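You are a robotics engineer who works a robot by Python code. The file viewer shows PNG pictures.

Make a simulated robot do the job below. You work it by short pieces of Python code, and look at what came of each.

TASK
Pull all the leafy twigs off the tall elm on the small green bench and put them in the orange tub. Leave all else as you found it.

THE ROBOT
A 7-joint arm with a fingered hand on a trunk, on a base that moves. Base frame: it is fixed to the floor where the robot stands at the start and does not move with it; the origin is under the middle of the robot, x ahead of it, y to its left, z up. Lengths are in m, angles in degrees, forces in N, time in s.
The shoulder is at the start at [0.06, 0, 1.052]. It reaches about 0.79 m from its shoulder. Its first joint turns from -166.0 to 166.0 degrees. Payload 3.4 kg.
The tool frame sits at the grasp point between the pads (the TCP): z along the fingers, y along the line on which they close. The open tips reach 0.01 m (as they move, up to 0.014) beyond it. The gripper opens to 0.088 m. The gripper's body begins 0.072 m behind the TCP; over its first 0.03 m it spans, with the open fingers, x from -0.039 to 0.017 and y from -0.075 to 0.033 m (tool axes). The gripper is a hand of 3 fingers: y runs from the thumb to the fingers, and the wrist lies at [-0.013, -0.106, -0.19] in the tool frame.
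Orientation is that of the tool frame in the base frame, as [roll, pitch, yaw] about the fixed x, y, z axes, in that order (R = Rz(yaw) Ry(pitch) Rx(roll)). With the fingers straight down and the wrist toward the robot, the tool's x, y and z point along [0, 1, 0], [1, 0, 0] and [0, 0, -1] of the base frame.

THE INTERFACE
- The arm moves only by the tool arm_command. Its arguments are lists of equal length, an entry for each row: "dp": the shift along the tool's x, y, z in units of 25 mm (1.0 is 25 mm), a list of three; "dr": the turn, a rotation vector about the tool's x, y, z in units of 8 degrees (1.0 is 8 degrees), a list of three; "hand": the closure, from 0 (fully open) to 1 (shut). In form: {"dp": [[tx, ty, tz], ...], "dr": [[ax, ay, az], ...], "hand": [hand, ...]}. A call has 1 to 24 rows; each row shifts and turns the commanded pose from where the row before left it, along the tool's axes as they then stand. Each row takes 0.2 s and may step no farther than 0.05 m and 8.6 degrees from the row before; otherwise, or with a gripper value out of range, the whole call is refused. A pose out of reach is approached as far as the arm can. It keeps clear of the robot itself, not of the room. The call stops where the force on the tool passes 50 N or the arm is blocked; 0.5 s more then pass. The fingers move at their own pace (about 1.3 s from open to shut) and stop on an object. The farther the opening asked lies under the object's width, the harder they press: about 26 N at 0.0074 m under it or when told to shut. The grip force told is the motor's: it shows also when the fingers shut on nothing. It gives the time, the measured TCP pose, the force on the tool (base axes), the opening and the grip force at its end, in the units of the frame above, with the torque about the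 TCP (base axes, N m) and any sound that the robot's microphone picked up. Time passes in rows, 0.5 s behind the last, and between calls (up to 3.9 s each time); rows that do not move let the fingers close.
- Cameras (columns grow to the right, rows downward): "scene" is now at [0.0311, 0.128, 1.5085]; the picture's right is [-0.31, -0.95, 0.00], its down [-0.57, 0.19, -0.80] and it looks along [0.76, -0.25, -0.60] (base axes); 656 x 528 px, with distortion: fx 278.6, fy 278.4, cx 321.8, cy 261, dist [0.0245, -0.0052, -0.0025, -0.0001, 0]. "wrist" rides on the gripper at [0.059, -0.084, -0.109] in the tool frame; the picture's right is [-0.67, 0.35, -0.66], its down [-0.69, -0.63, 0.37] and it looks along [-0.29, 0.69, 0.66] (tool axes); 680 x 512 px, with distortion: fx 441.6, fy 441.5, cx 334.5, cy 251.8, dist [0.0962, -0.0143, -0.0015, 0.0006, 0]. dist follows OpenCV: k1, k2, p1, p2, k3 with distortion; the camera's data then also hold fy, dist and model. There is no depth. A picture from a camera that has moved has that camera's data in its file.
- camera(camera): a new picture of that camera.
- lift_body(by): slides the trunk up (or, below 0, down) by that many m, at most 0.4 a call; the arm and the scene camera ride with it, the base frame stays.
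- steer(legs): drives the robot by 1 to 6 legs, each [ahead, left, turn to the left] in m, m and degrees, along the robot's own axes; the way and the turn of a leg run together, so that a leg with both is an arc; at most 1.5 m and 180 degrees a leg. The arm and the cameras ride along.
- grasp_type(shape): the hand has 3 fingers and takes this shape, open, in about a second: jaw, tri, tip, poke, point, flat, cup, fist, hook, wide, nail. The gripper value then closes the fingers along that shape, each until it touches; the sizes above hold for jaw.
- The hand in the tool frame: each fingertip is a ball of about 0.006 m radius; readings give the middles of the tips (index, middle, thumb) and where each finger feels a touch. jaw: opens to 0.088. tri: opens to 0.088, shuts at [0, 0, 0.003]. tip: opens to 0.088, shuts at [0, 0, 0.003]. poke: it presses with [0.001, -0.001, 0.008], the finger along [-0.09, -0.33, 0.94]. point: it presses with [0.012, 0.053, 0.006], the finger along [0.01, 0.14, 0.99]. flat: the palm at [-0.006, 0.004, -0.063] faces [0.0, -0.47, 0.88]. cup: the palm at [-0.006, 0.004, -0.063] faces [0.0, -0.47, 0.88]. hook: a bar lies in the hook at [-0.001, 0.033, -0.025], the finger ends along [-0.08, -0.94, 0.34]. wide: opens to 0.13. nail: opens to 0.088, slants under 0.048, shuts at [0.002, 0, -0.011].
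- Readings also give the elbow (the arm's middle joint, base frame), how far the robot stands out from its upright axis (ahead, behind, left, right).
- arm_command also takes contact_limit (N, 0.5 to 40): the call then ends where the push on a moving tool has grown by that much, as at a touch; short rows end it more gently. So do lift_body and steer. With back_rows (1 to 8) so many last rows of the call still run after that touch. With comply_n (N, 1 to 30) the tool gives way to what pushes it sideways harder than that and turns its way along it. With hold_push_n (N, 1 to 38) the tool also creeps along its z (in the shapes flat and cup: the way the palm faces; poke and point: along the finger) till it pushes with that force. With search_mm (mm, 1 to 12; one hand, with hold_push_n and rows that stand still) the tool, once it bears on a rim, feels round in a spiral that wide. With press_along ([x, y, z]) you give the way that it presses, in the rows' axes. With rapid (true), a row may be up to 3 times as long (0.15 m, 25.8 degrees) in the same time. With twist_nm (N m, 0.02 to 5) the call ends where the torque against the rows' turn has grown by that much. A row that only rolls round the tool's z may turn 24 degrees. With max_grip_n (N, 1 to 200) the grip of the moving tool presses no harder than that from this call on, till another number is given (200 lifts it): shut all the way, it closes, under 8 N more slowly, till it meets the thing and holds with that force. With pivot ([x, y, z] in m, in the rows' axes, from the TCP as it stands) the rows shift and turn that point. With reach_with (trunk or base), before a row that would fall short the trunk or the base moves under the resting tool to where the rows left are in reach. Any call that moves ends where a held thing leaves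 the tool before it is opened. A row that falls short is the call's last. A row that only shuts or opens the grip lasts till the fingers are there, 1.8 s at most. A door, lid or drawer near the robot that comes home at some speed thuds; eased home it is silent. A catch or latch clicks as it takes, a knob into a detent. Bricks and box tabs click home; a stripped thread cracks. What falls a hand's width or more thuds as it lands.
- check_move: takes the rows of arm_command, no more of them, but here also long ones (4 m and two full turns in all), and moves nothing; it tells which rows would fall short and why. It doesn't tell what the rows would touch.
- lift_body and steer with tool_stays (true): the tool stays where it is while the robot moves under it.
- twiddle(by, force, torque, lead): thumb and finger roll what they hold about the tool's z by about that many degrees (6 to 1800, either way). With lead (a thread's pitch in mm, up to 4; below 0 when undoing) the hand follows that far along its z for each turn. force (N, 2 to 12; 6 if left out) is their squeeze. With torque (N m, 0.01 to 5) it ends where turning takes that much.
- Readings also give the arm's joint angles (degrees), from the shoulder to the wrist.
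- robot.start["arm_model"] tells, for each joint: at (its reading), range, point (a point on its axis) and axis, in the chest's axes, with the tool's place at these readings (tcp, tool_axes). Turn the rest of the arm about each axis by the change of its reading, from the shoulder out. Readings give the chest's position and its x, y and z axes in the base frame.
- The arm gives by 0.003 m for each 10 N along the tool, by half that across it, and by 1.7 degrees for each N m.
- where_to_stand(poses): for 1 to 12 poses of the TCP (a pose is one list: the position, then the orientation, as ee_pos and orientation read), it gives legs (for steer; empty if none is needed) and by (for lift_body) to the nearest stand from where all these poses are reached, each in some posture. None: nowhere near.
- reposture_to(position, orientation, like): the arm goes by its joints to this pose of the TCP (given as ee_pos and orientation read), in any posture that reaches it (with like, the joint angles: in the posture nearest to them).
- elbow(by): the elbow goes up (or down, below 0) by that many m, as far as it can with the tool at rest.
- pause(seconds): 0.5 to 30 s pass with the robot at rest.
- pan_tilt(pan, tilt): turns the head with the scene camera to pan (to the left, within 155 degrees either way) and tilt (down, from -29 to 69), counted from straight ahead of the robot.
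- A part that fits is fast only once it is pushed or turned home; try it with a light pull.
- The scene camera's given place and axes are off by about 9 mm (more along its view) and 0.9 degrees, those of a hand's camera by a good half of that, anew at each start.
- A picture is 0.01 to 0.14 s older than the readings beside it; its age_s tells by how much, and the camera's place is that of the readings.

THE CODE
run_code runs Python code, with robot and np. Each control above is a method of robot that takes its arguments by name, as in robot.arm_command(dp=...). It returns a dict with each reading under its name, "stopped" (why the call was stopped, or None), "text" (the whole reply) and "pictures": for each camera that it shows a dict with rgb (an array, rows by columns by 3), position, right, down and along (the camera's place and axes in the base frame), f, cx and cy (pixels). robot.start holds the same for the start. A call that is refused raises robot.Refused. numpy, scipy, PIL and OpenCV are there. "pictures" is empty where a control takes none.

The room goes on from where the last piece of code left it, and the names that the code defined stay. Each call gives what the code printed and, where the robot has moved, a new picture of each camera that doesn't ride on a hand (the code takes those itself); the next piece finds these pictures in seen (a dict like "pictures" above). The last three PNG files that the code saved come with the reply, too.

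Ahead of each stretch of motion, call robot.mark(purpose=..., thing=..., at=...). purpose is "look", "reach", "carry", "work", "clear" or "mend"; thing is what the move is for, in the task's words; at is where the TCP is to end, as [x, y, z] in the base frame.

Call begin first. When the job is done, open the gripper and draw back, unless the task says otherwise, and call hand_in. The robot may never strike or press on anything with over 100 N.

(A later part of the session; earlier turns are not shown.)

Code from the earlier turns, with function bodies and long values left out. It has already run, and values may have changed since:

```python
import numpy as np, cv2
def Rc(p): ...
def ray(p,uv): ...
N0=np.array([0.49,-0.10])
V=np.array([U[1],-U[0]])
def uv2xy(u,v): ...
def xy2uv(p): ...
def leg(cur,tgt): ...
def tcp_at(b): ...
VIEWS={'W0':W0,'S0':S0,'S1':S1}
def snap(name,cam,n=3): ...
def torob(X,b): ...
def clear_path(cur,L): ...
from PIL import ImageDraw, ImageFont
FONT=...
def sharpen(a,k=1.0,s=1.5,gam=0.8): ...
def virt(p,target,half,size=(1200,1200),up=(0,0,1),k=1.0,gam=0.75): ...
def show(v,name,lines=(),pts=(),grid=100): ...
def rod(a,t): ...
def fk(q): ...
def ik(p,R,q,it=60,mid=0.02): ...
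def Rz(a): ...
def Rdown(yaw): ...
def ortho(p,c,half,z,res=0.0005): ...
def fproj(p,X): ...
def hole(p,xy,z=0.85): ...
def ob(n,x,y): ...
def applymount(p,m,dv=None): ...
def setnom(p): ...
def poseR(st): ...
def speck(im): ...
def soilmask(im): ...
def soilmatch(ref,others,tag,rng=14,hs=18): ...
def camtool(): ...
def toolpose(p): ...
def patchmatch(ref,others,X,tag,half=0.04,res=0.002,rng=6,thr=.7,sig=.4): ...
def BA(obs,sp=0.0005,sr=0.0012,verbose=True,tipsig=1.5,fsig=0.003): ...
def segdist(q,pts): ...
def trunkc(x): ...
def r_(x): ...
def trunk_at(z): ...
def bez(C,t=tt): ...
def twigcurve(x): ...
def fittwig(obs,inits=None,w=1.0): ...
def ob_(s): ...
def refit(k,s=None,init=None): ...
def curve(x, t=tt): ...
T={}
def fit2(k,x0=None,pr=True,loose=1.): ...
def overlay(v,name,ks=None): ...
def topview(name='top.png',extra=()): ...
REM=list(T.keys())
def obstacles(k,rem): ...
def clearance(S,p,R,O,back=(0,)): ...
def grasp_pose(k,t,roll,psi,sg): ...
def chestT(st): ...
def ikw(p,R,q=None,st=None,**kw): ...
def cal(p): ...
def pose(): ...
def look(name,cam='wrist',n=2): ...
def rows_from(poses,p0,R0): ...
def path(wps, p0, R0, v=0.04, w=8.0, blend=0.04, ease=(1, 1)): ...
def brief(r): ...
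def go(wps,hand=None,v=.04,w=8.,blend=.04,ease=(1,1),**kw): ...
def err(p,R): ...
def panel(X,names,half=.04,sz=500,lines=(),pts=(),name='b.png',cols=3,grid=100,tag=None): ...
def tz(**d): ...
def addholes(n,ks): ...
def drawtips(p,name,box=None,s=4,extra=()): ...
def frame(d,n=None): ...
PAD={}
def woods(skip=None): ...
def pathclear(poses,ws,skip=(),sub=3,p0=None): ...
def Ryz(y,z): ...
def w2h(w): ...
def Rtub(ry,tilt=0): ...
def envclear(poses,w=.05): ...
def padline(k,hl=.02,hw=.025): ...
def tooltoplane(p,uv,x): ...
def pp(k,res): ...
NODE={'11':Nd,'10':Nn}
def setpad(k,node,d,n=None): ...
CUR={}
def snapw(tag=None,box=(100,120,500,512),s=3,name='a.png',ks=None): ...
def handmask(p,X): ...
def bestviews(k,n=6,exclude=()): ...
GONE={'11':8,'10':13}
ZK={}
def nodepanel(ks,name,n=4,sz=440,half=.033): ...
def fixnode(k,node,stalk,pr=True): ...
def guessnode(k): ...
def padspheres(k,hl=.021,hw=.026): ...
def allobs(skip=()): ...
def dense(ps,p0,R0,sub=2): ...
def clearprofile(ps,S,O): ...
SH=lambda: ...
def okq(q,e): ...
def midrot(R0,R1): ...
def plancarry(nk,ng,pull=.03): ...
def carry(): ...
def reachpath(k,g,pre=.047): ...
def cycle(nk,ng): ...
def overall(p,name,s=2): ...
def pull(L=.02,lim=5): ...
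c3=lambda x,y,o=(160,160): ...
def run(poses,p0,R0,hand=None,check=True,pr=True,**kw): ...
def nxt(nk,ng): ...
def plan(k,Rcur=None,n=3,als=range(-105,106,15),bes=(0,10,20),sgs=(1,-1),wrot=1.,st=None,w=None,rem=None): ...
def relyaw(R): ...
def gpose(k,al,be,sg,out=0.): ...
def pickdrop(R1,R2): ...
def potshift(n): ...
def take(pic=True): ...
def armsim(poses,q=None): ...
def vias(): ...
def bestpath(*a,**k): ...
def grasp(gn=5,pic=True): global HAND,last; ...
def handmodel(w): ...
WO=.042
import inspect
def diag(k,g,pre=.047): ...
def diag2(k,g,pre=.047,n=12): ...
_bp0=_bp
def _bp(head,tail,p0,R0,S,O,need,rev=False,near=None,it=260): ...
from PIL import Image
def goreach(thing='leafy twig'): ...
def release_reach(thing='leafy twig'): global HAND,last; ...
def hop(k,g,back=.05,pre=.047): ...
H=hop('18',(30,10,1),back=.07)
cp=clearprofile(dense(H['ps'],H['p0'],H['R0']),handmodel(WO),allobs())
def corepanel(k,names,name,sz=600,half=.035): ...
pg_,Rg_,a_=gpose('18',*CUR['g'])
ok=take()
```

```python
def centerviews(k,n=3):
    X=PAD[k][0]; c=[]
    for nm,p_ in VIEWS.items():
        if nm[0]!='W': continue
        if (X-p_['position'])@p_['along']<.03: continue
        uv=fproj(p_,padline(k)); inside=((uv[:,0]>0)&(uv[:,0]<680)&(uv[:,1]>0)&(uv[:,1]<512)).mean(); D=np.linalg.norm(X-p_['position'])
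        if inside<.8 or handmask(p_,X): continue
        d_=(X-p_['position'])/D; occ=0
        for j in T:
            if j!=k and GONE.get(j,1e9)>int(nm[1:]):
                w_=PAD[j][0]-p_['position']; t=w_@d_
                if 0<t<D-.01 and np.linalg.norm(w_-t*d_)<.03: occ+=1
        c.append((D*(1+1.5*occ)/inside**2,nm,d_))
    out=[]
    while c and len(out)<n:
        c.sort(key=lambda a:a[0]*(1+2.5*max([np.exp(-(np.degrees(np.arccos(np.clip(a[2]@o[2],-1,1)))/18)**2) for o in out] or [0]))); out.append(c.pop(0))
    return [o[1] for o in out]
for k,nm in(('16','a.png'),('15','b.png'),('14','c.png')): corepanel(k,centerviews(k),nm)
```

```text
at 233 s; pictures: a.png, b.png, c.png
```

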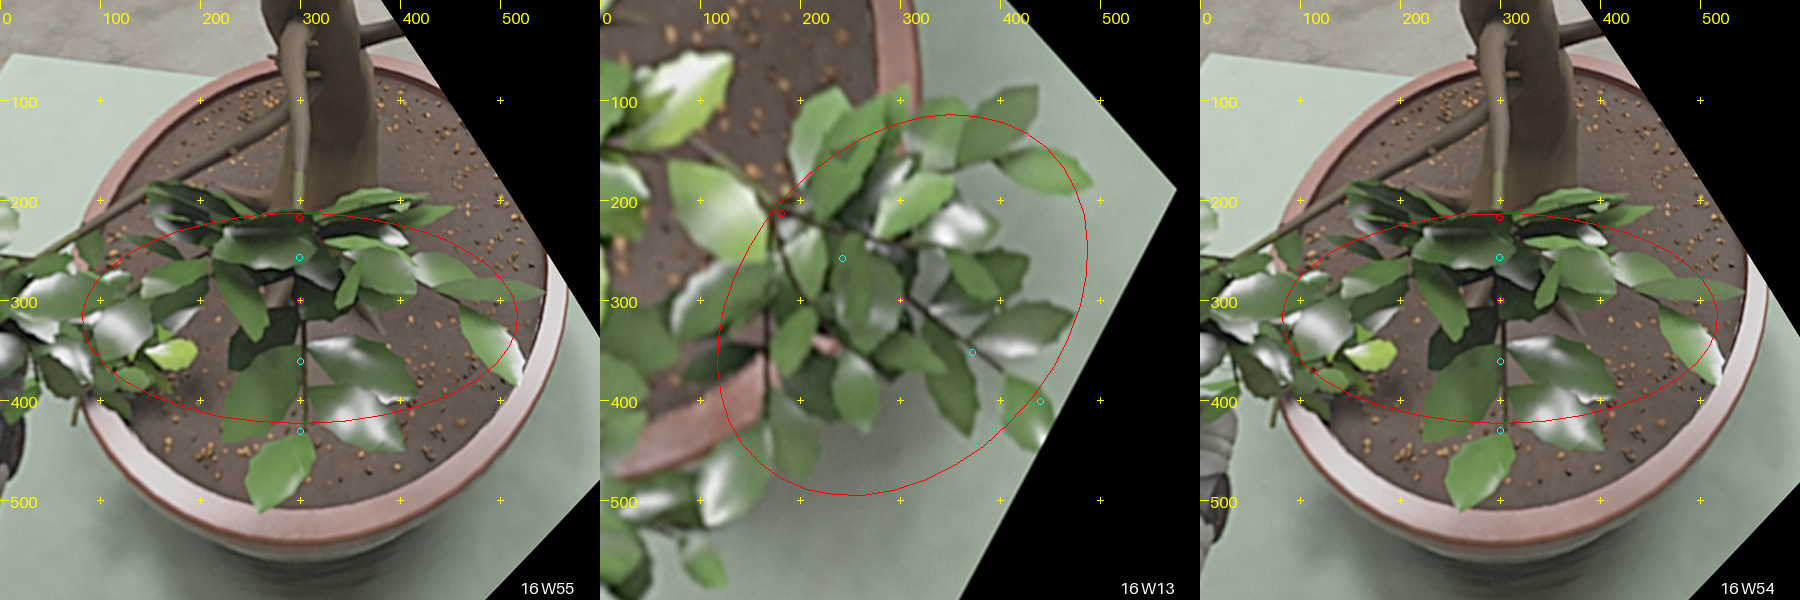

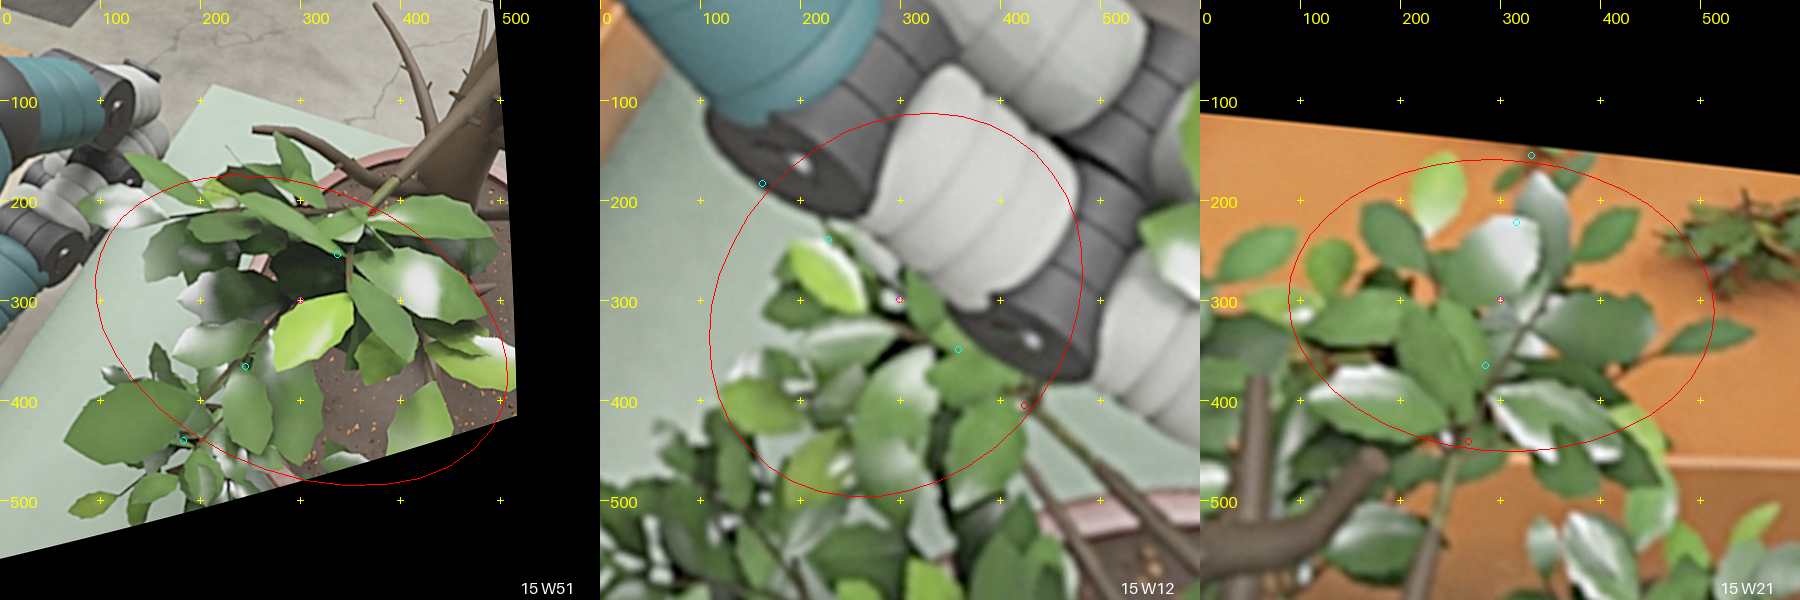

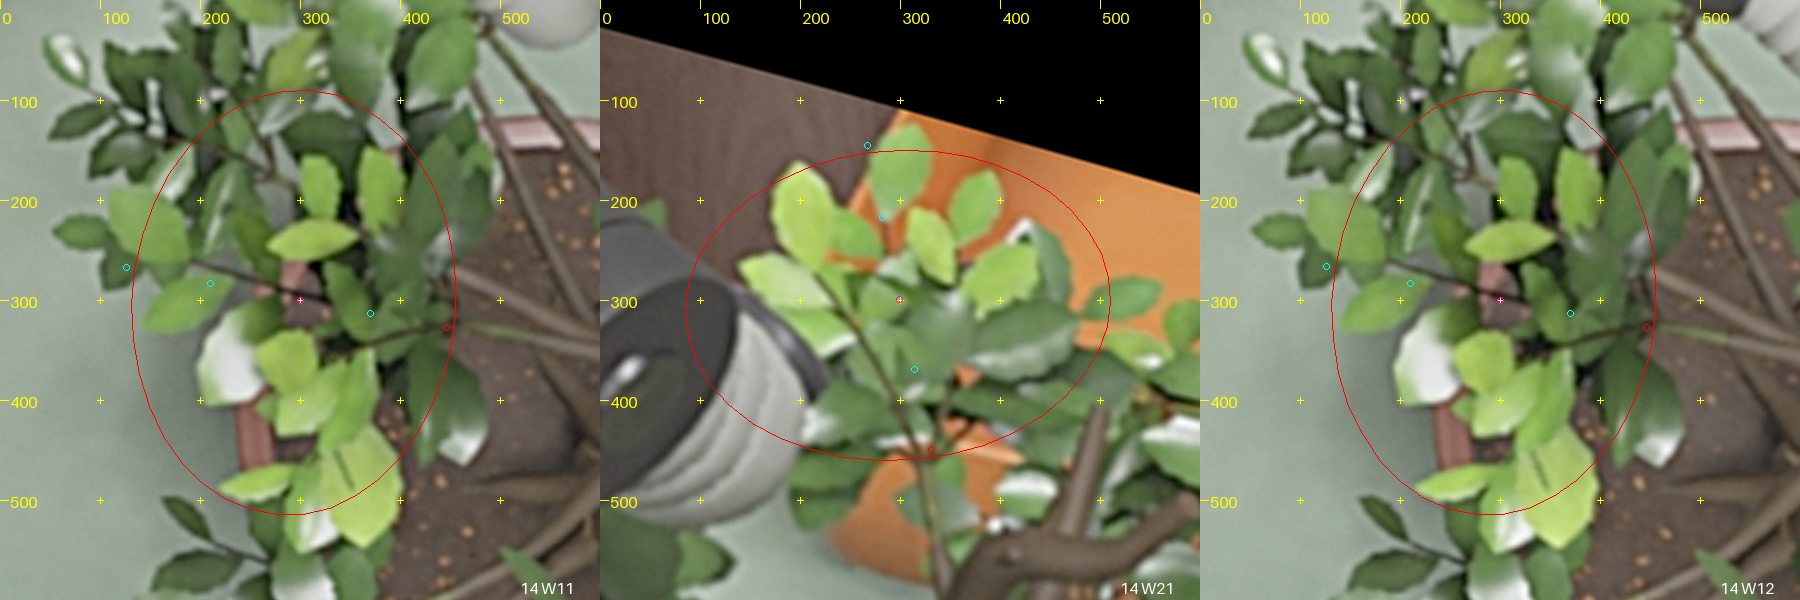

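```python
OFF=.0163
for k in REM: PAD[k][0]=NODE[k]+PAD[k][1][:,0]*OFF
for k in('16','15','14'): pp(k,plan(k,pose()[1],n=3,wrot=.2,als=range(-90,91,10),bes=(0,5,10,15,20)))
```

```text
16 c -7.9 al 20 be 0 sg 1 clear 0.014 yaw 97 flange 45 rot 27 [-23.  30.   5. 109. -55.  52. -48.]
16 c -7.8 al 10 be 0 sg 1 clear 0.014 yaw 97 flange 45 rot 17 [-24.  35.   4. 100. -46.  60. -50.]
16 c -7.6 al 30 be 0 sg 1 clear 0.014 yaw 97 flange 47 rot 36 [-22.  25.   6. 118. -66.  44. -44.]
15 c -5.9 al 0 be 20 sg 1 clear 0.013 yaw 77 flange 28 rot 20 [-10.  41.   6.  72. -22.  78. -56.]
15 c -5.5 al 0 be 15 sg 1 clear 0.011 yaw 77 flange 33 rot 16 [-12.  43.   5.  69. -25.  81. -54.]
15 c -4.8 al 10 be 20 sg 1 clear 0.012 yaw 83 flange 28 rot 15 [-11.  35.   6.  80. -25.  71. -61.]
14 c -8.6 al 0 be 5 sg 1 clear 0.015 yaw 116 flange 36 rot 28 [-10.  14.   9. 111. -36.  57. -76.]
14 c -8.5 al -10 be 5 sg 1 clear 0.015 yaw 114 flange 36 rot 20 [-13.  20.   6. 102. -33.  66. -72.]
14 c -8.4 al -10 be 0 sg 1 clear 0.015 yaw 116 flange 41 rot 19 [-16.  22.   6. 103. -38.  67. -68.]
at 233 s; pictures: none, as the robot has not moved
```

```python
nxt('16',(15,0,1))
```

```text
drop (0.26, 0.44, 0.5, 15, 38, 40) yaw 71 cost 3.8
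rows 10 L 0.32 via [] clear 22 {'wall': 81, 'rim': 17, 'floor': 18} {'arm_tree': 101, 'arm_wall': 21, 'ikerr': np.float64(0.0001), 'j4': (61, 112), 'j6': (36, 83), 'j7': 43, 'lean': 34}
{'t': 235.4, 'stopped': None, 'grip_width': 0.0142, 'grasp_force': 6.0, 'touch': [[0.0046, 0.0084, 0.002], [-0.0092, 0.0073, 0.0027], [-0.0011, -0.0099, 0.002]], 'heard': None, 'wrist_force': [0.4, -0.5, 0.6], 'joint angles': [-15.0, 48.5, 27.1, 109.1, -87.5, 35.6, 18.3]} (array([ 1.6, -1.2,  1.2]), array([-0.2, -0.1, -0.2]))
rows 8 L 0.24 via [] clear 28 {'wall': 42, 'rim': 21, 'floor': 29} {'arm_tree': 164, 'arm_wall': -18, 'ikerr': np.float64(0.0001), 'j4': (100, 108), 'j6': (39, 74), 'j7': 40, 'lean': 39}
{'t': 237.0, 'grip_width': 0.042, 'touch': None, 'heard': None, 'stopped': None}
{'t': 239.2, 'ee_pos': [0.8455, -0.2871, 0.96], 'orientation': [-105.9, 4.1, 52.4], 'wrist_force': [1.3, 0.2, 0.0], 'torque': [-0.01, 0.01, -0.01], 'grip_width': 0.0421, 'grasp_force': 0.0, 'fingertips': [[0.0048, 0.027, 0.003], [-0.0091, 0.0268, 0.0038], [0.0001, -0.0277, 0.0024]], 'joint angles': [-4.7, 37.0, 34.9, 102.1, -62.3, 71.3, -39.8], 'elbow': [1.0103, -0.1269, 1.296], "joints allow a turn about the tool's z of": [260.0, -130.0]}
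(array([-2.2, -0.7, -2.2]), array([ 0.1, -0.1, -0.2]))
view W56
[(array([0.2, 1.5, 0.9]), array([-0.24, -0.07,  0.43])), (array([-0.4, -1.3,  1.9]), array([-0.08, -0.09,  0.53]))]
at 239 s; pictures: scene, a.png
```

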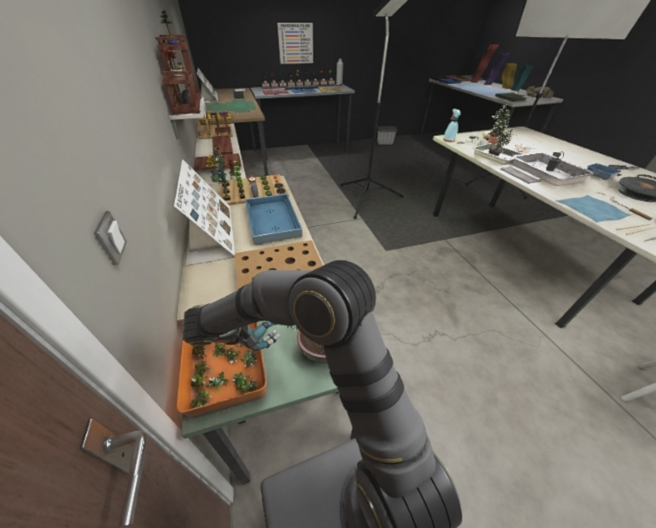

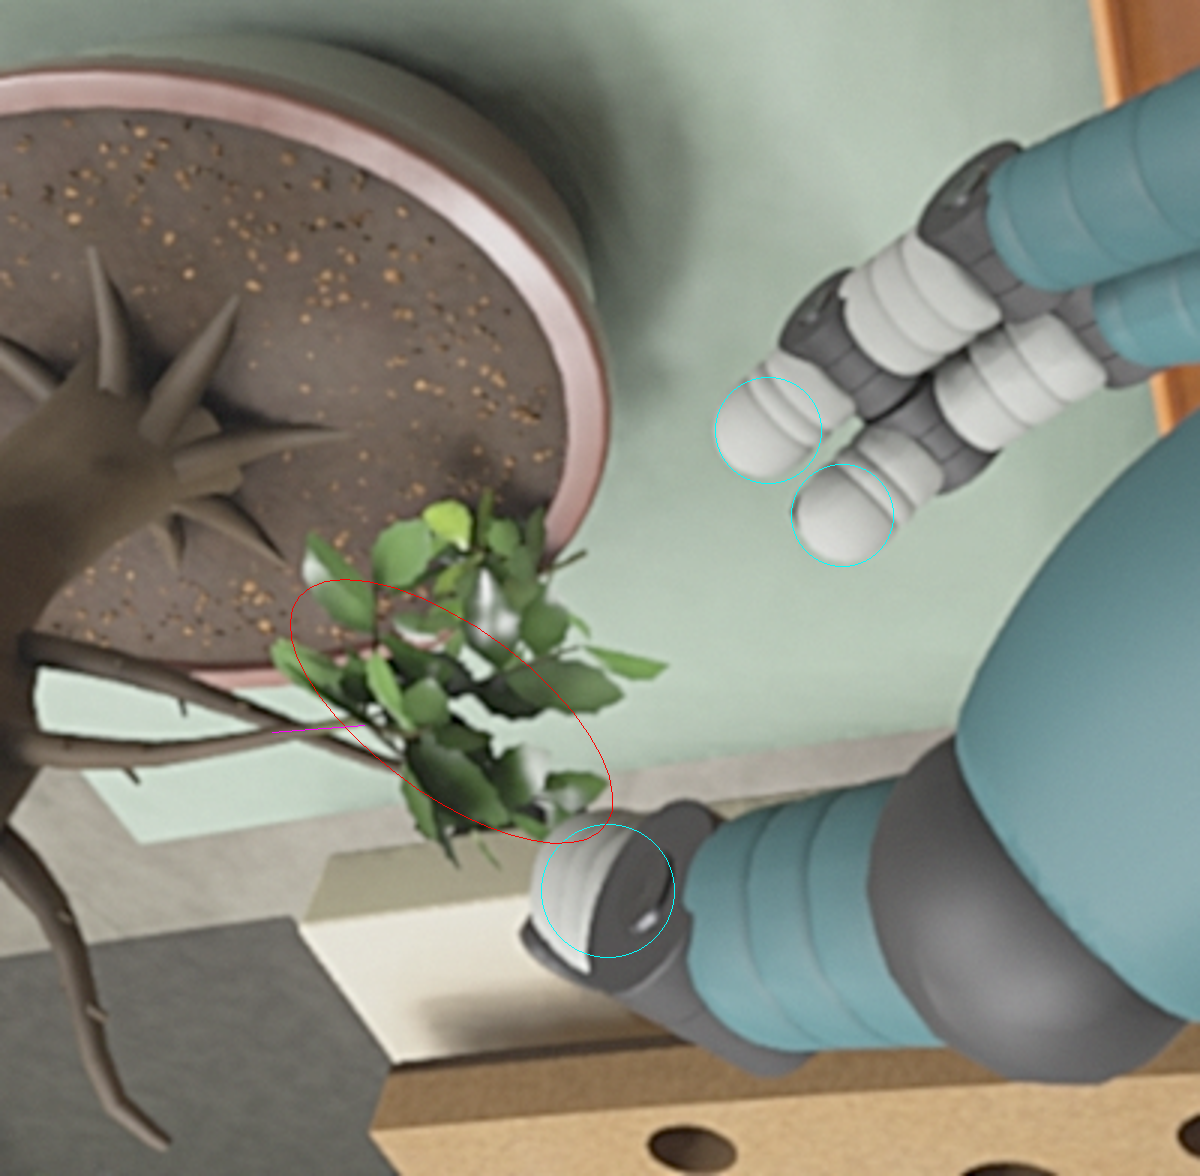

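```python
ok=take(); print(ok,REM)
if ok:
    for k in('15','14'): pp(k,plan(k,pose()[1],n=3,wrot=.2,als=range(-90,91,10),bes=(0,5,10,15,20)))
    nodepanel(['15','14'],'c.png')
```

```text
(array([0.3, 1.6, 0.2]), array([-0.1, -0. , -0.1])) {'t': 241.8, 'stopped': None, 'touch': None, 'heard': None, 'wrist_force': [-0.9, 0.1, 0.3]}
view W57
{'t': 243.9, 'stopped': None, 'grip_width': 0.0104, 'grasp_force': 6.5, 'fingertips': [[0.0047, 0.0123, 0.0034], [-0.0086, 0.009, 0.0036], [0.0001, -0.0121, 0.0018]], 'touch': [[0.0058, 0.0081, 0.0027], [-0.0077, 0.0057, 0.0038], [-0.0007, -0.0082, 0.0024]], 'heard': None, 'mean force': [-0.1, -0.07, -0.13], 'torque': [-0.02, -0.01, 0.03]}
view W58
{'t': 245.1, 'stopped': None, 'grip_width': 0.0098, 'grasp_force': 6.1, 'touch': [[0.0059, 0.0084, 0.0023], [-0.008, 0.0061, 0.004], [-0.0004, -0.0081, 0.0016]], 'heard': 'pop', 'wrist_force': [-1.1, -0.3, -0.9]} moved 15.4
True ['9', '12', '14', '15']
15 c -8.0 al 10 be 5 sg 1 clear 0.017 yaw 80 flange 43 rot 25 [-18.  42.   3.  76. -35.  79. -53.]
15 c -7.9 al 20 be 5 sg 1 clear 0.018 yaw 83 flange 44 rot 15 [-19.  36.   3.  86. -40.  70. -55.]
15 c -7.9 al 10 be 10 sg 1 clear 0.017 yaw 81 flange 38 rot 26 [-16.  40.   4.  77. -32.  76. -56.]
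14 c -8.6 al 0 be 5 sg 1 clear 0.015 yaw 116 flange 36 rot 11 [-10.  14.   9. 111. -36.  57. -77.]
14 c -8.5 al -10 be 5 sg 1 clear 0.015 yaw 114 flange 36 rot 13 [-13.  21.   6. 102. -33.  66. -72.]
14 c -8.4 al -10 be 0 sg 1 clear 0.015 yaw 116 flange 41 rot 10 [-16.  22.   6. 103. -38.  67. -68.]
at 245 s; pictures: scene, a.png, b.png, c.png
```

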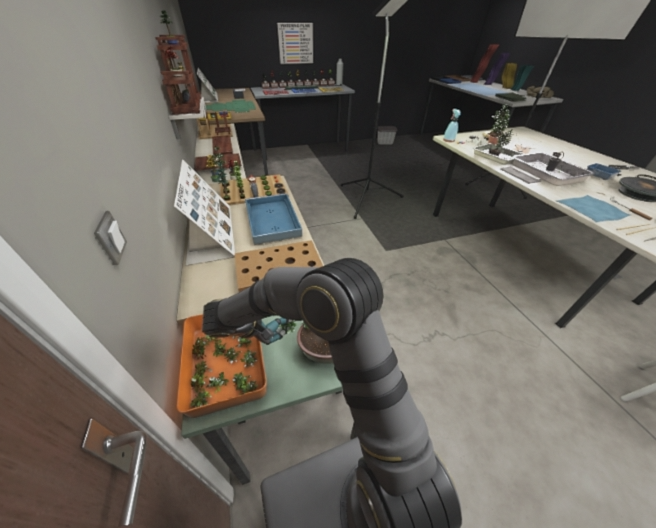

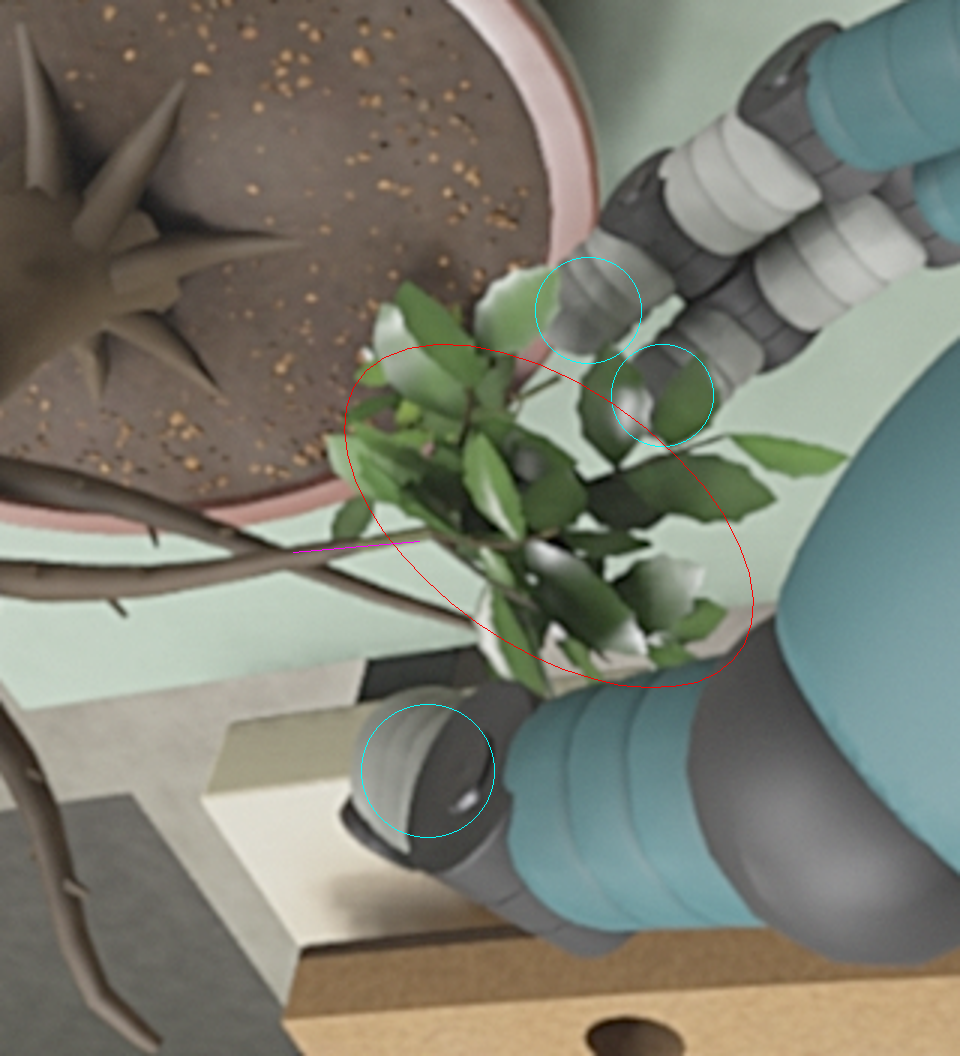

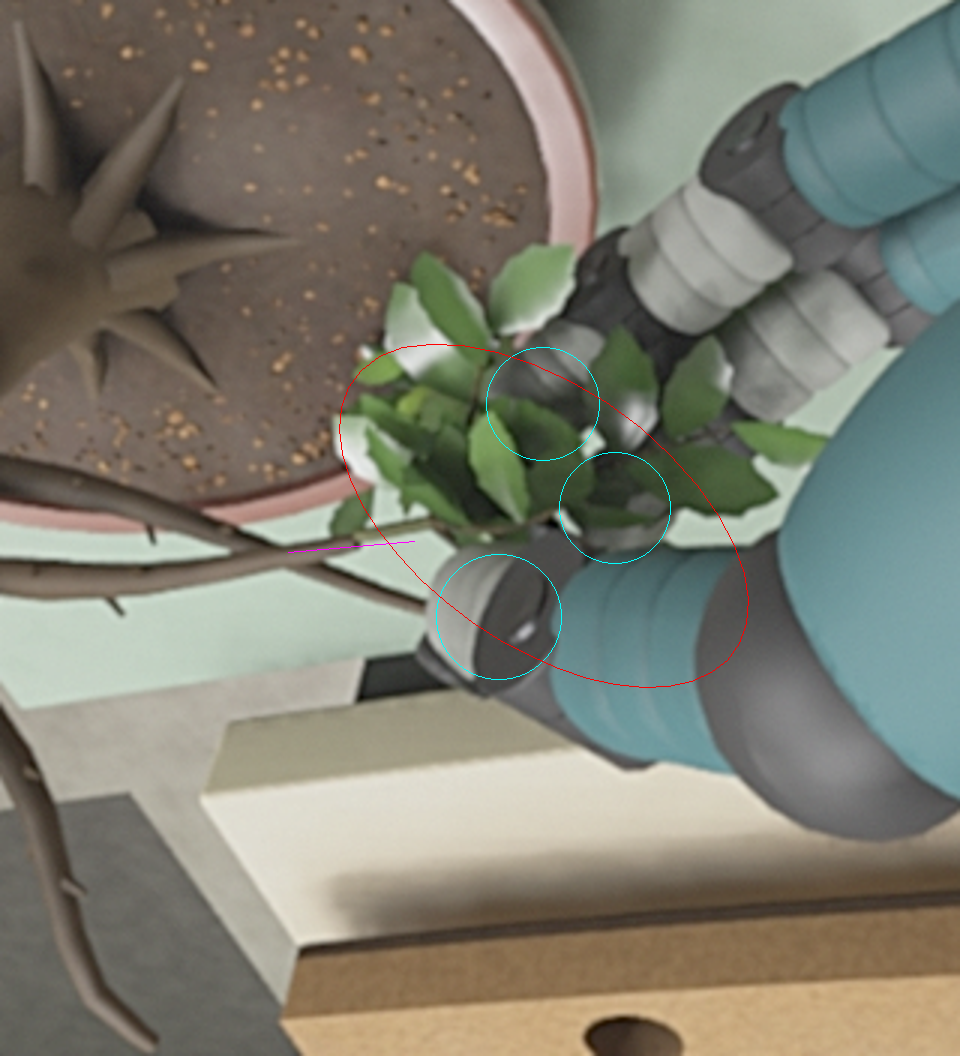

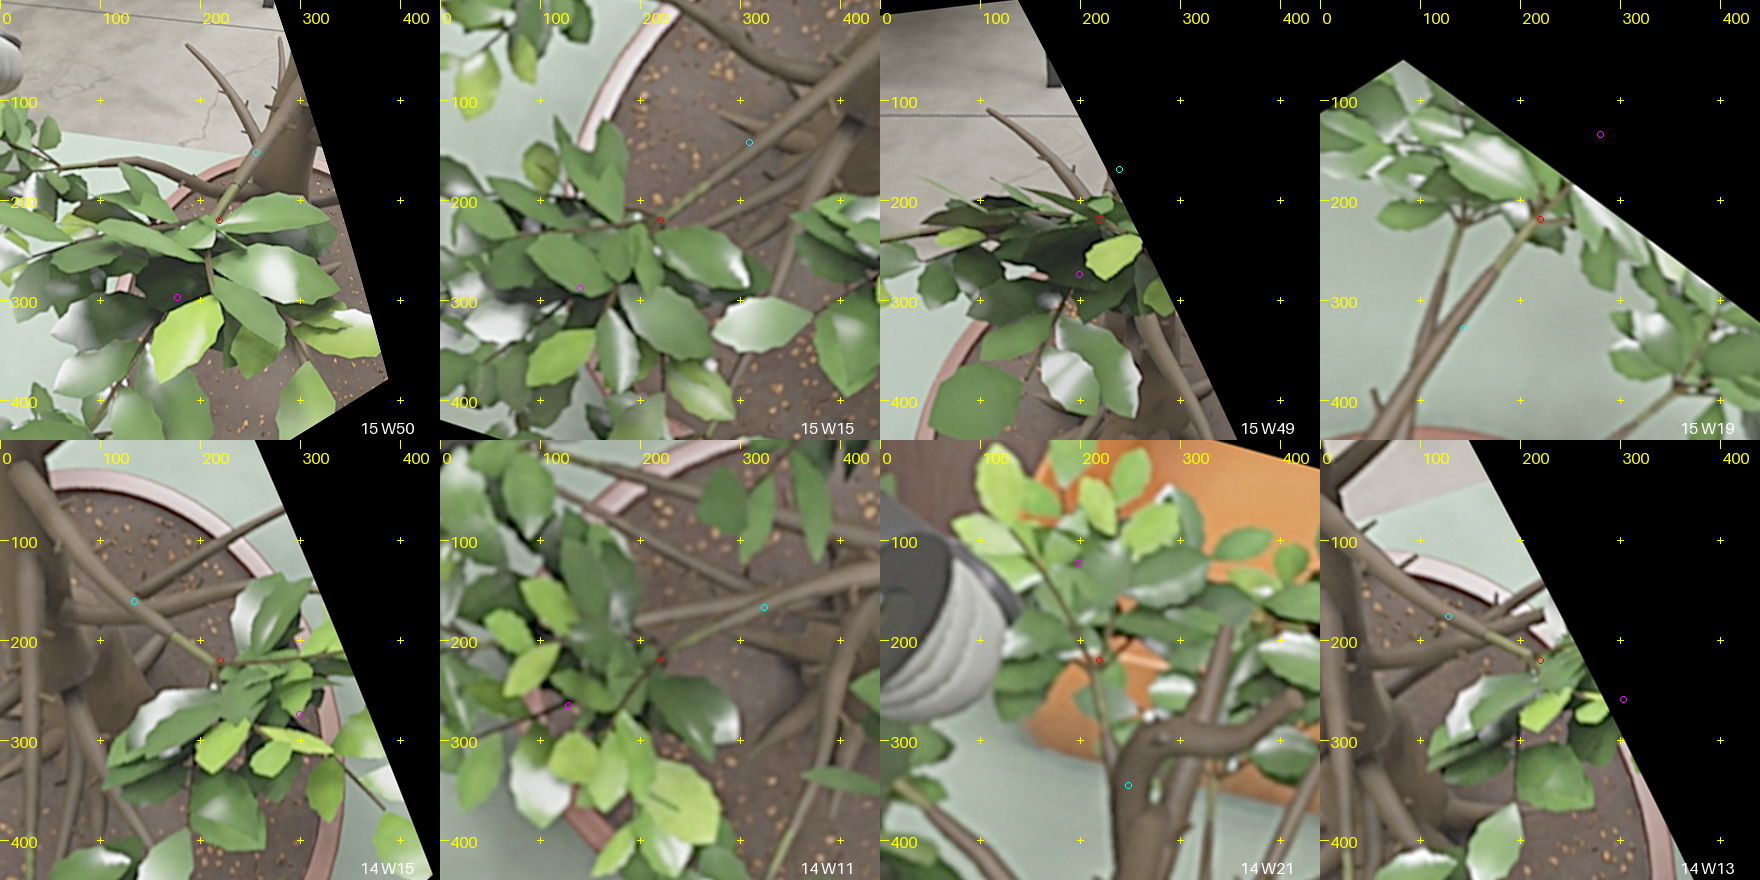

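```python
s_=inspect.getsource(_bp0).replace("def bestpath(","def _bp0(").replace("ar['arm_tree']>25 and","ar['arm_tree']>25 and ar['arm_wall']>-22 and"); exec(s_)
nxt('15',(10,7,1))
```

```text
drop (0.21, 0.44, 0, 15, 29, 37) yaw 86 cost 5.1
rows 9 L 0.27 via [] clear 28 {'wall': 71, 'rim': 26, 'floor': 20} {'arm_tree': 139, 'arm_wall': 11, 'ikerr': np.float64(0.0), 'j4': (96, 102), 'j6': (40, 69), 'j7': 41, 'lean': 38}
{'t': 247.6, 'stopped': None, 'grip_width': 0.0097, 'grasp_force': 6.3, 'touch': [[0.0062, 0.0085, 0.0027], [-0.0076, 0.0065, 0.0029], [-0.0007, -0.0075, 0.002]], 'heard': None, 'wrist_force': [-0.3, 0.5, -0.1], 'joint angles': [-12.9, 54.0, 28.1, 96.3, -76.2, 39.5, -14.5]} (array([-0.5, -1.3,  0.5]), array([0.2, 0. , 0.3]))
rows 9 L 0.27 via [[0.82, -0.33, 0.99]] clear 28 {'wall': 39, 'rim': 33, 'floor': 33} {'arm_tree': 145, 'arm_wall': -21, 'ikerr': np.float64(0.0001), 'j4': (62, 95), 'j6': (43, 93), 'j7': 45, 'lean': 52}
{'t': 249.2, 'grip_width': 0.0418, 'touch': None, 'heard': None, 'stopped': None}
{'t': 251.5, 'ee_pos': [0.7917, -0.2954, 1.0085], 'orientation': [-109.9, 2.1, 27.8], 'wrist_force': [-0.7, -0.6, -0.4], 'torque': [-0.01, 0.03, -0.02], 'grip_width': 0.0422, 'grasp_force': 0.1, 'fingertips': [[0.0046, 0.0275, 0.0025], [-0.009, 0.0268, 0.0039], [0.0003, -0.028, 0.0027]], 'joint angles': [-5.7, 48.9, 31.1, 67.7, -50.7, 90.8, -45.4], 'elbow': [0.9804, -0.1484, 1.2499], "joints allow a turn about the tool's z of": [180.0, -30.0]}
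(array([-0.8, -0.5,  0.8]), array([-0.1, -0.1, -0.3]))
view W59
[(array([ 1.1, -0.2,  3.4]), array([-0.12,  0.06,  0.37])), (array([-0.5,  0.1,  3.5]), array([-0.09, -0.17,  0.57]))]
at 252 s; pictures: scene, a.png
```

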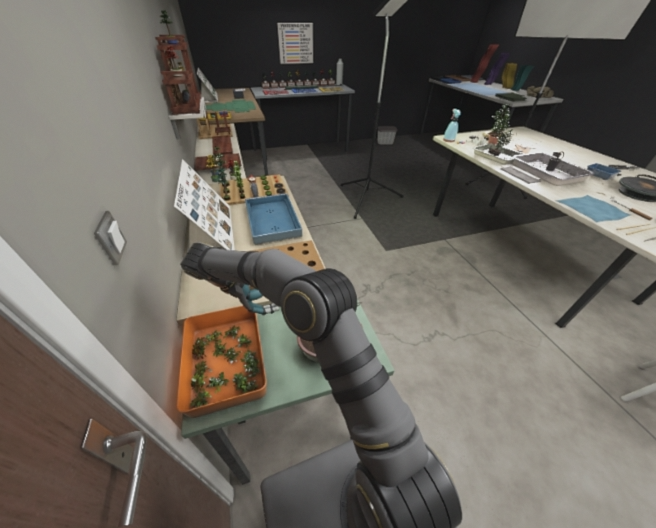

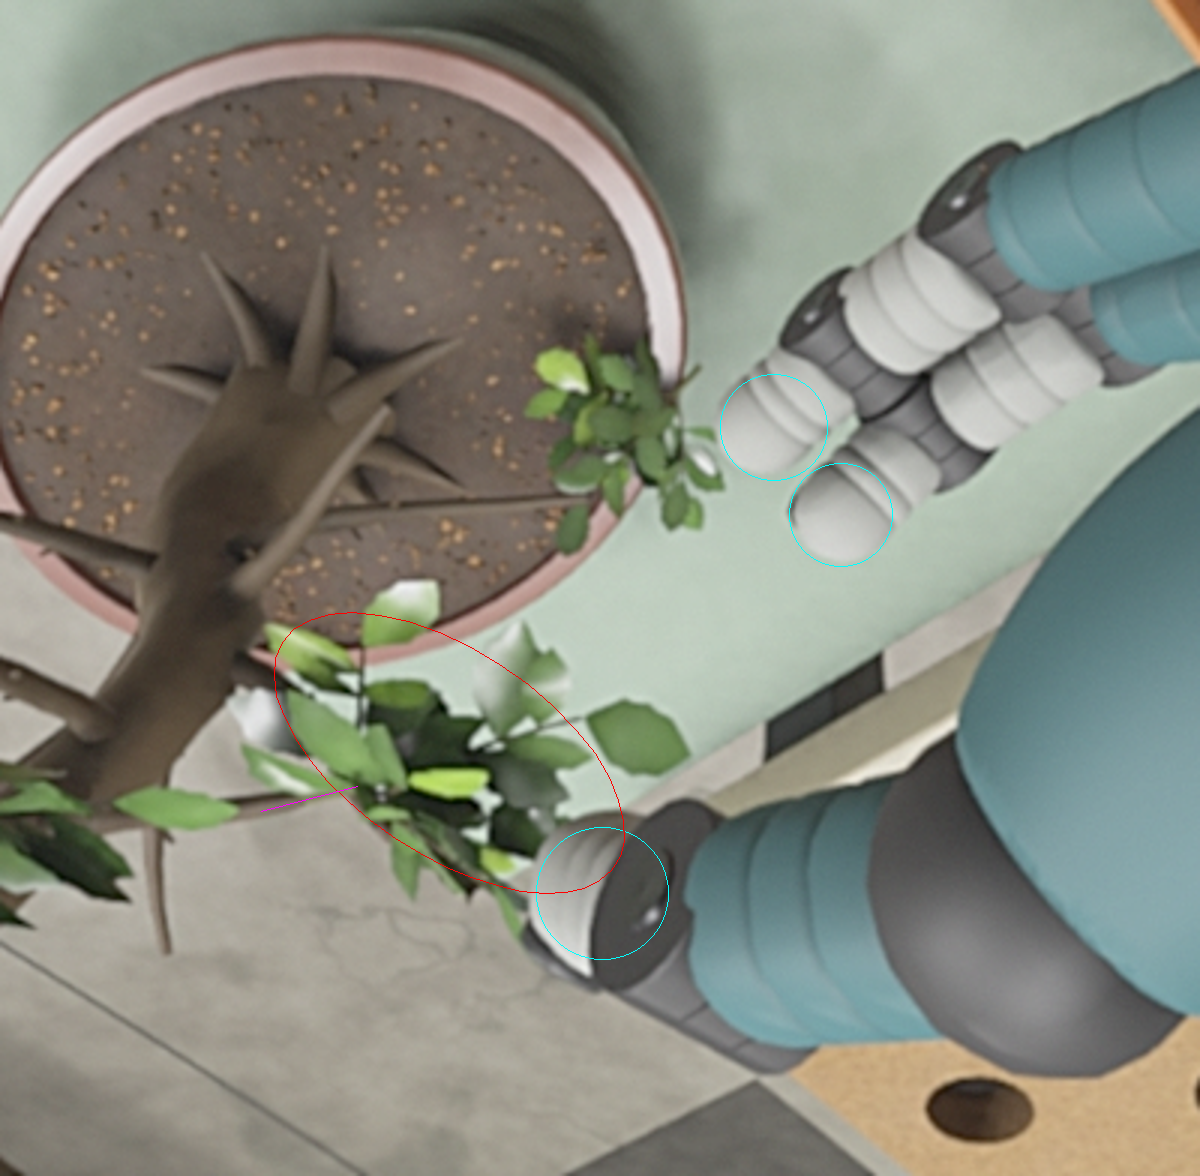

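```python
ok=take(); print(ok,REM)
sv=VIEWS['S17']
for px in((112,238),(98,228),(126,232),(113,265),(105,212)):
    o_=np.array(sv['position']); d_=ray(sv,np.array(px,float)); d_=np.array(d_[-1] if isinstance(d_,tuple) else d_).ravel()
    t=(.61-(o_[:2]-N0)@V)/(d_[:2]@V); X_=o_+t*d_; print(px,xy2uv(X_).round(3),X_[2].round(3))
if ok:
    for k in('14','12','9'): pp(k,plan(k,pose()[1],n=3,wrot=.2,als=range(-90,91,10),bes=(0,5,10,15,20)))
```

```text
(array([0.3, 1.2, 0.1]), array([-0. ,  0.3,  0. ])) {'t': 253.8, 'stopped': None, 'touch': None, 'heard': None, 'wrist_force': [0.3, -0.2, -0.1]}
view W60
{'t': 255.8, 'stopped': None, 'grip_width': 0.0135, 'grasp_force': 6.3, 'fingertips': [[0.0048, 0.0124, 0.0022], [-0.01, 0.0096, 0.0035], [0.0003, -0.0144, 0.002]], 'touch': [[0.0049, 0.008, 0.003], [-0.0087, 0.0065, 0.0028], [0.0, -0.0093, 0.0011]], 'heard': 'pop', 'mean force': [0.06, 0.05, -0.04], 'torque': [-0.01, 0.0, 0.0]}
view W61
True ['9', '12', '14']
(112, 238) [0.111 0.61 ] 1.219
(98, 228) [0.135 0.61 ] 1.259
(126, 232) [0.045 0.61 ] 1.188
(113, 265) [0.161 0.61 ] 1.191
(105, 212) [0.081 0.61 ] 1.261
14 c -8.6 al 0 be 5 sg 1 clear 0.015 yaw 116 flange 36 rot 30 [-10.  14.   9. 111. -36.  57. -77.]
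14 c -8.5 al -10 be 5 sg 1 clear 0.017 yaw 114 flange 36 rot 21 [-13.  21.   6. 102. -33.  66. -72.]
14 c -8.4 al -10 be 0 sg 1 clear 0.015 yaw 116 flange 41 rot 21 [-16.  22.   6. 103. -38.  67. -68.]
12 c -7.5 al -20 be 5 sg 1 clear 0.016 yaw 141 flange 49 rot 43 [ -9.  10.  15. 134. -64.  48. -56.]
12 c -7.3 al -20 be 10 sg 1 clear 0.015 yaw 138 flange 44 rot 43 [ -7.   8.  14. 133. -56.  46. -66.]
12 c -7.2 al -30 be 5 sg 1 clear 0.015 yaw 137 flange 49 rot 34 [-16.  15.   9. 127. -57.  55. -55.]
 9 c -9.1 al -10 be 0 sg 1 clear 0.019 yaw 164 flange 23 rot 72 [   9.   -2.   10.  118.  -13.   55. -150.]
 9 c -9.1 al -10 be 5 sg 1 clear 0.021 yaw 162 flange 19 rot 73 [  10.    1.    9.  114.  -11.   61. -152.]
 9 c -8.9 al -20 be 0 sg 1 clear 0.018 yaw 164 flange 28 rot 64 [   4.    2.    9.  115.  -22.   61. -134.]
at 256 s; pictures: scene, a.png, b.png
```

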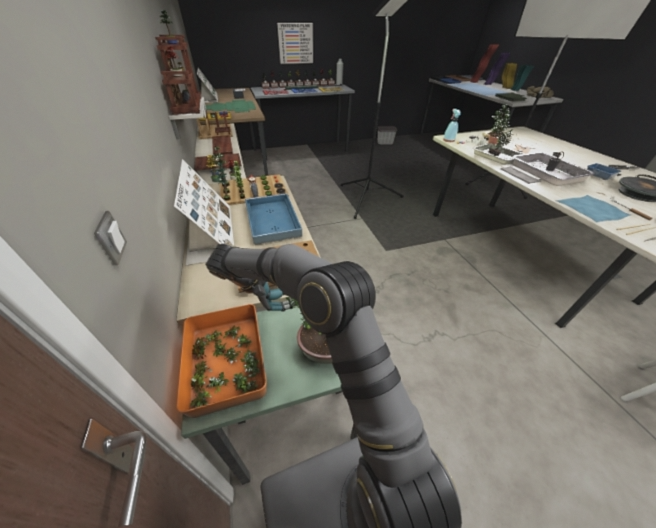

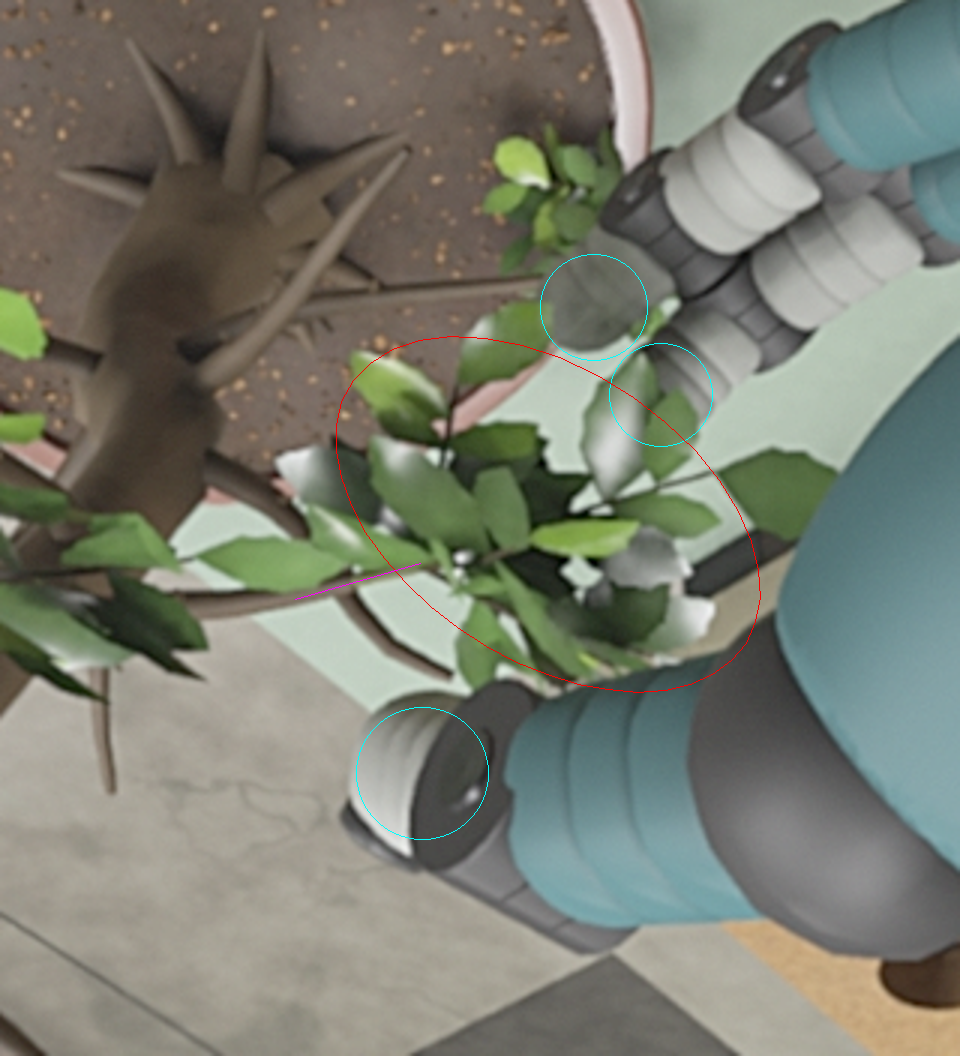

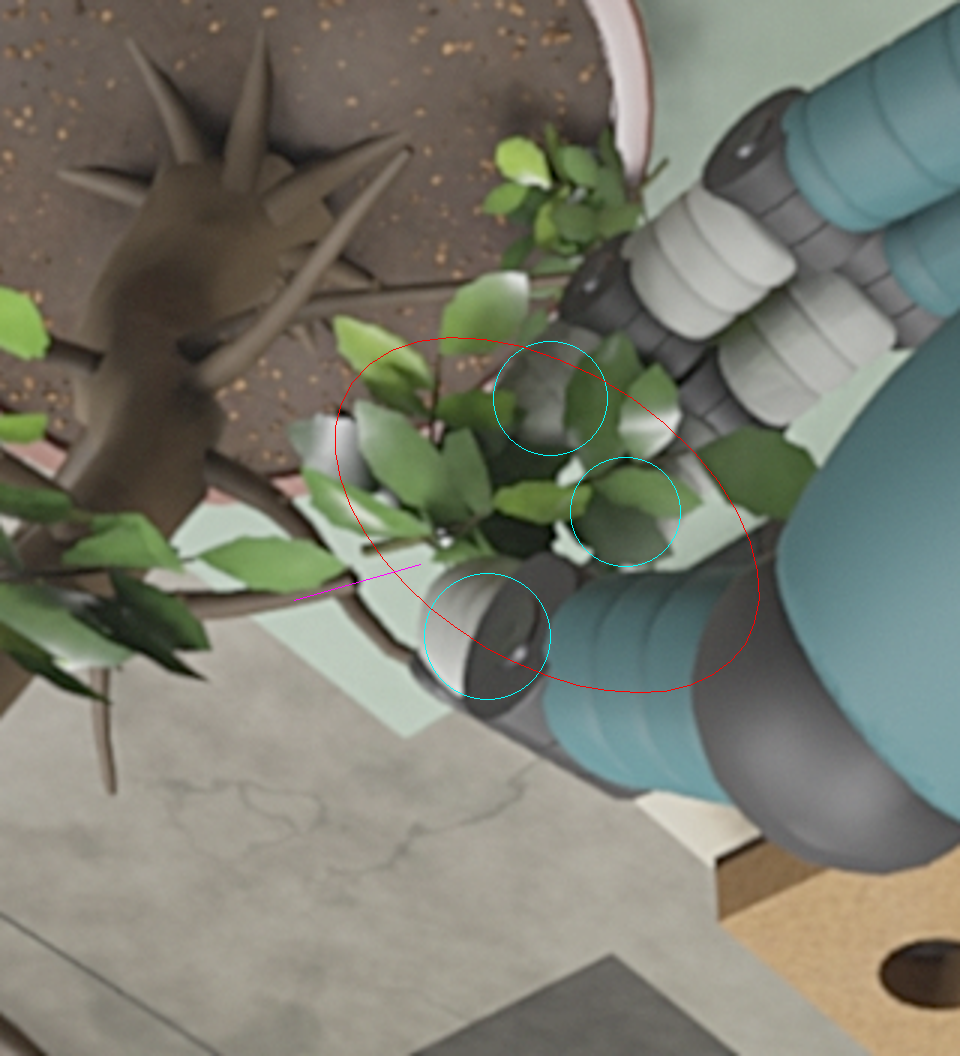

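```python
nxt('14',(-5,5,1))
```

```text
drop (0.065, 0.44, 0.5, 30, 48, 46) yaw 66 cost 5.4
rows 12 L 0.35 via [] clear 14 {'wall': 88, 'rim': 22, 'floor': 27} {'arm_tree': 89, 'arm_wall': 33, 'ikerr': np.float64(0.0001), 'j4': (68, 79), 'j6': (30, 87), 'j7': 46, 'lean': 50}
{'t': 258.8, 'stopped': None, 'grip_width': 0.0131, 'grasp_force': 6.0, 'touch': [[0.005, 0.0071, 0.0027], [-0.0088, 0.0065, 0.0034], [-0.0009, -0.0099, 0.0022]], 'heard': None, 'wrist_force': [0.6, 0.6, -0.6], 'joint angles': [-12.2, 68.2, 22.7, 66.9, -78.9, 31.0, -11.5]} (array([-2.3, -0.7,  0.4]), array([ 0.1,  0. , -0.1]))
rows 12 L 0.40 via [] clear 28 {'wall': 77, 'rim': 26, 'floor': 41} {'arm_tree': 89, 'arm_wall': 17, 'ikerr': np.float64(0.0001), 'j4': (62, 105), 'j6': (34, 77), 'j7': 63, 'lean': 24}
{'t': 260.2, 'grip_width': 0.0415, 'touch': None, 'heard': None, 'stopped': None}
{'t': 264.0, 'ee_pos': [0.8401, -0.2368, 1.0331], 'orientation': [-115.3, -1.3, 52.2], 'wrist_force': [0.5, -0.4, -0.5], 'torque': [0.01, -0.03, -0.03], 'grip_width': 0.0418, 'grasp_force': 0.1, 'fingertips': [[0.0046, 0.0277, 0.003], [-0.0087, 0.0281, 0.0039], [-0.0003, -0.0278, 0.0017]], 'joint angles': [12.3, 20.5, 43.3, 106.0, -43.9, 71.5, -62.4], 'elbow': [1.0426, -0.0677, 1.3372], "joints allow a turn about the tool's z of": [210.0, -120.0]}
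(array([1.8, 3.9, 1.2]), array([ 0.2, -0.2,  0.4]))
view W62
[(array([-0.4, -1.1,  4. ]), array([ 0.11, -0.28,  0.26])), (array([-0.8, -0. ,  0.9]), array([-0.13,  0.12,  0.23]))]
at 264 s; pictures: scene, a.png
```

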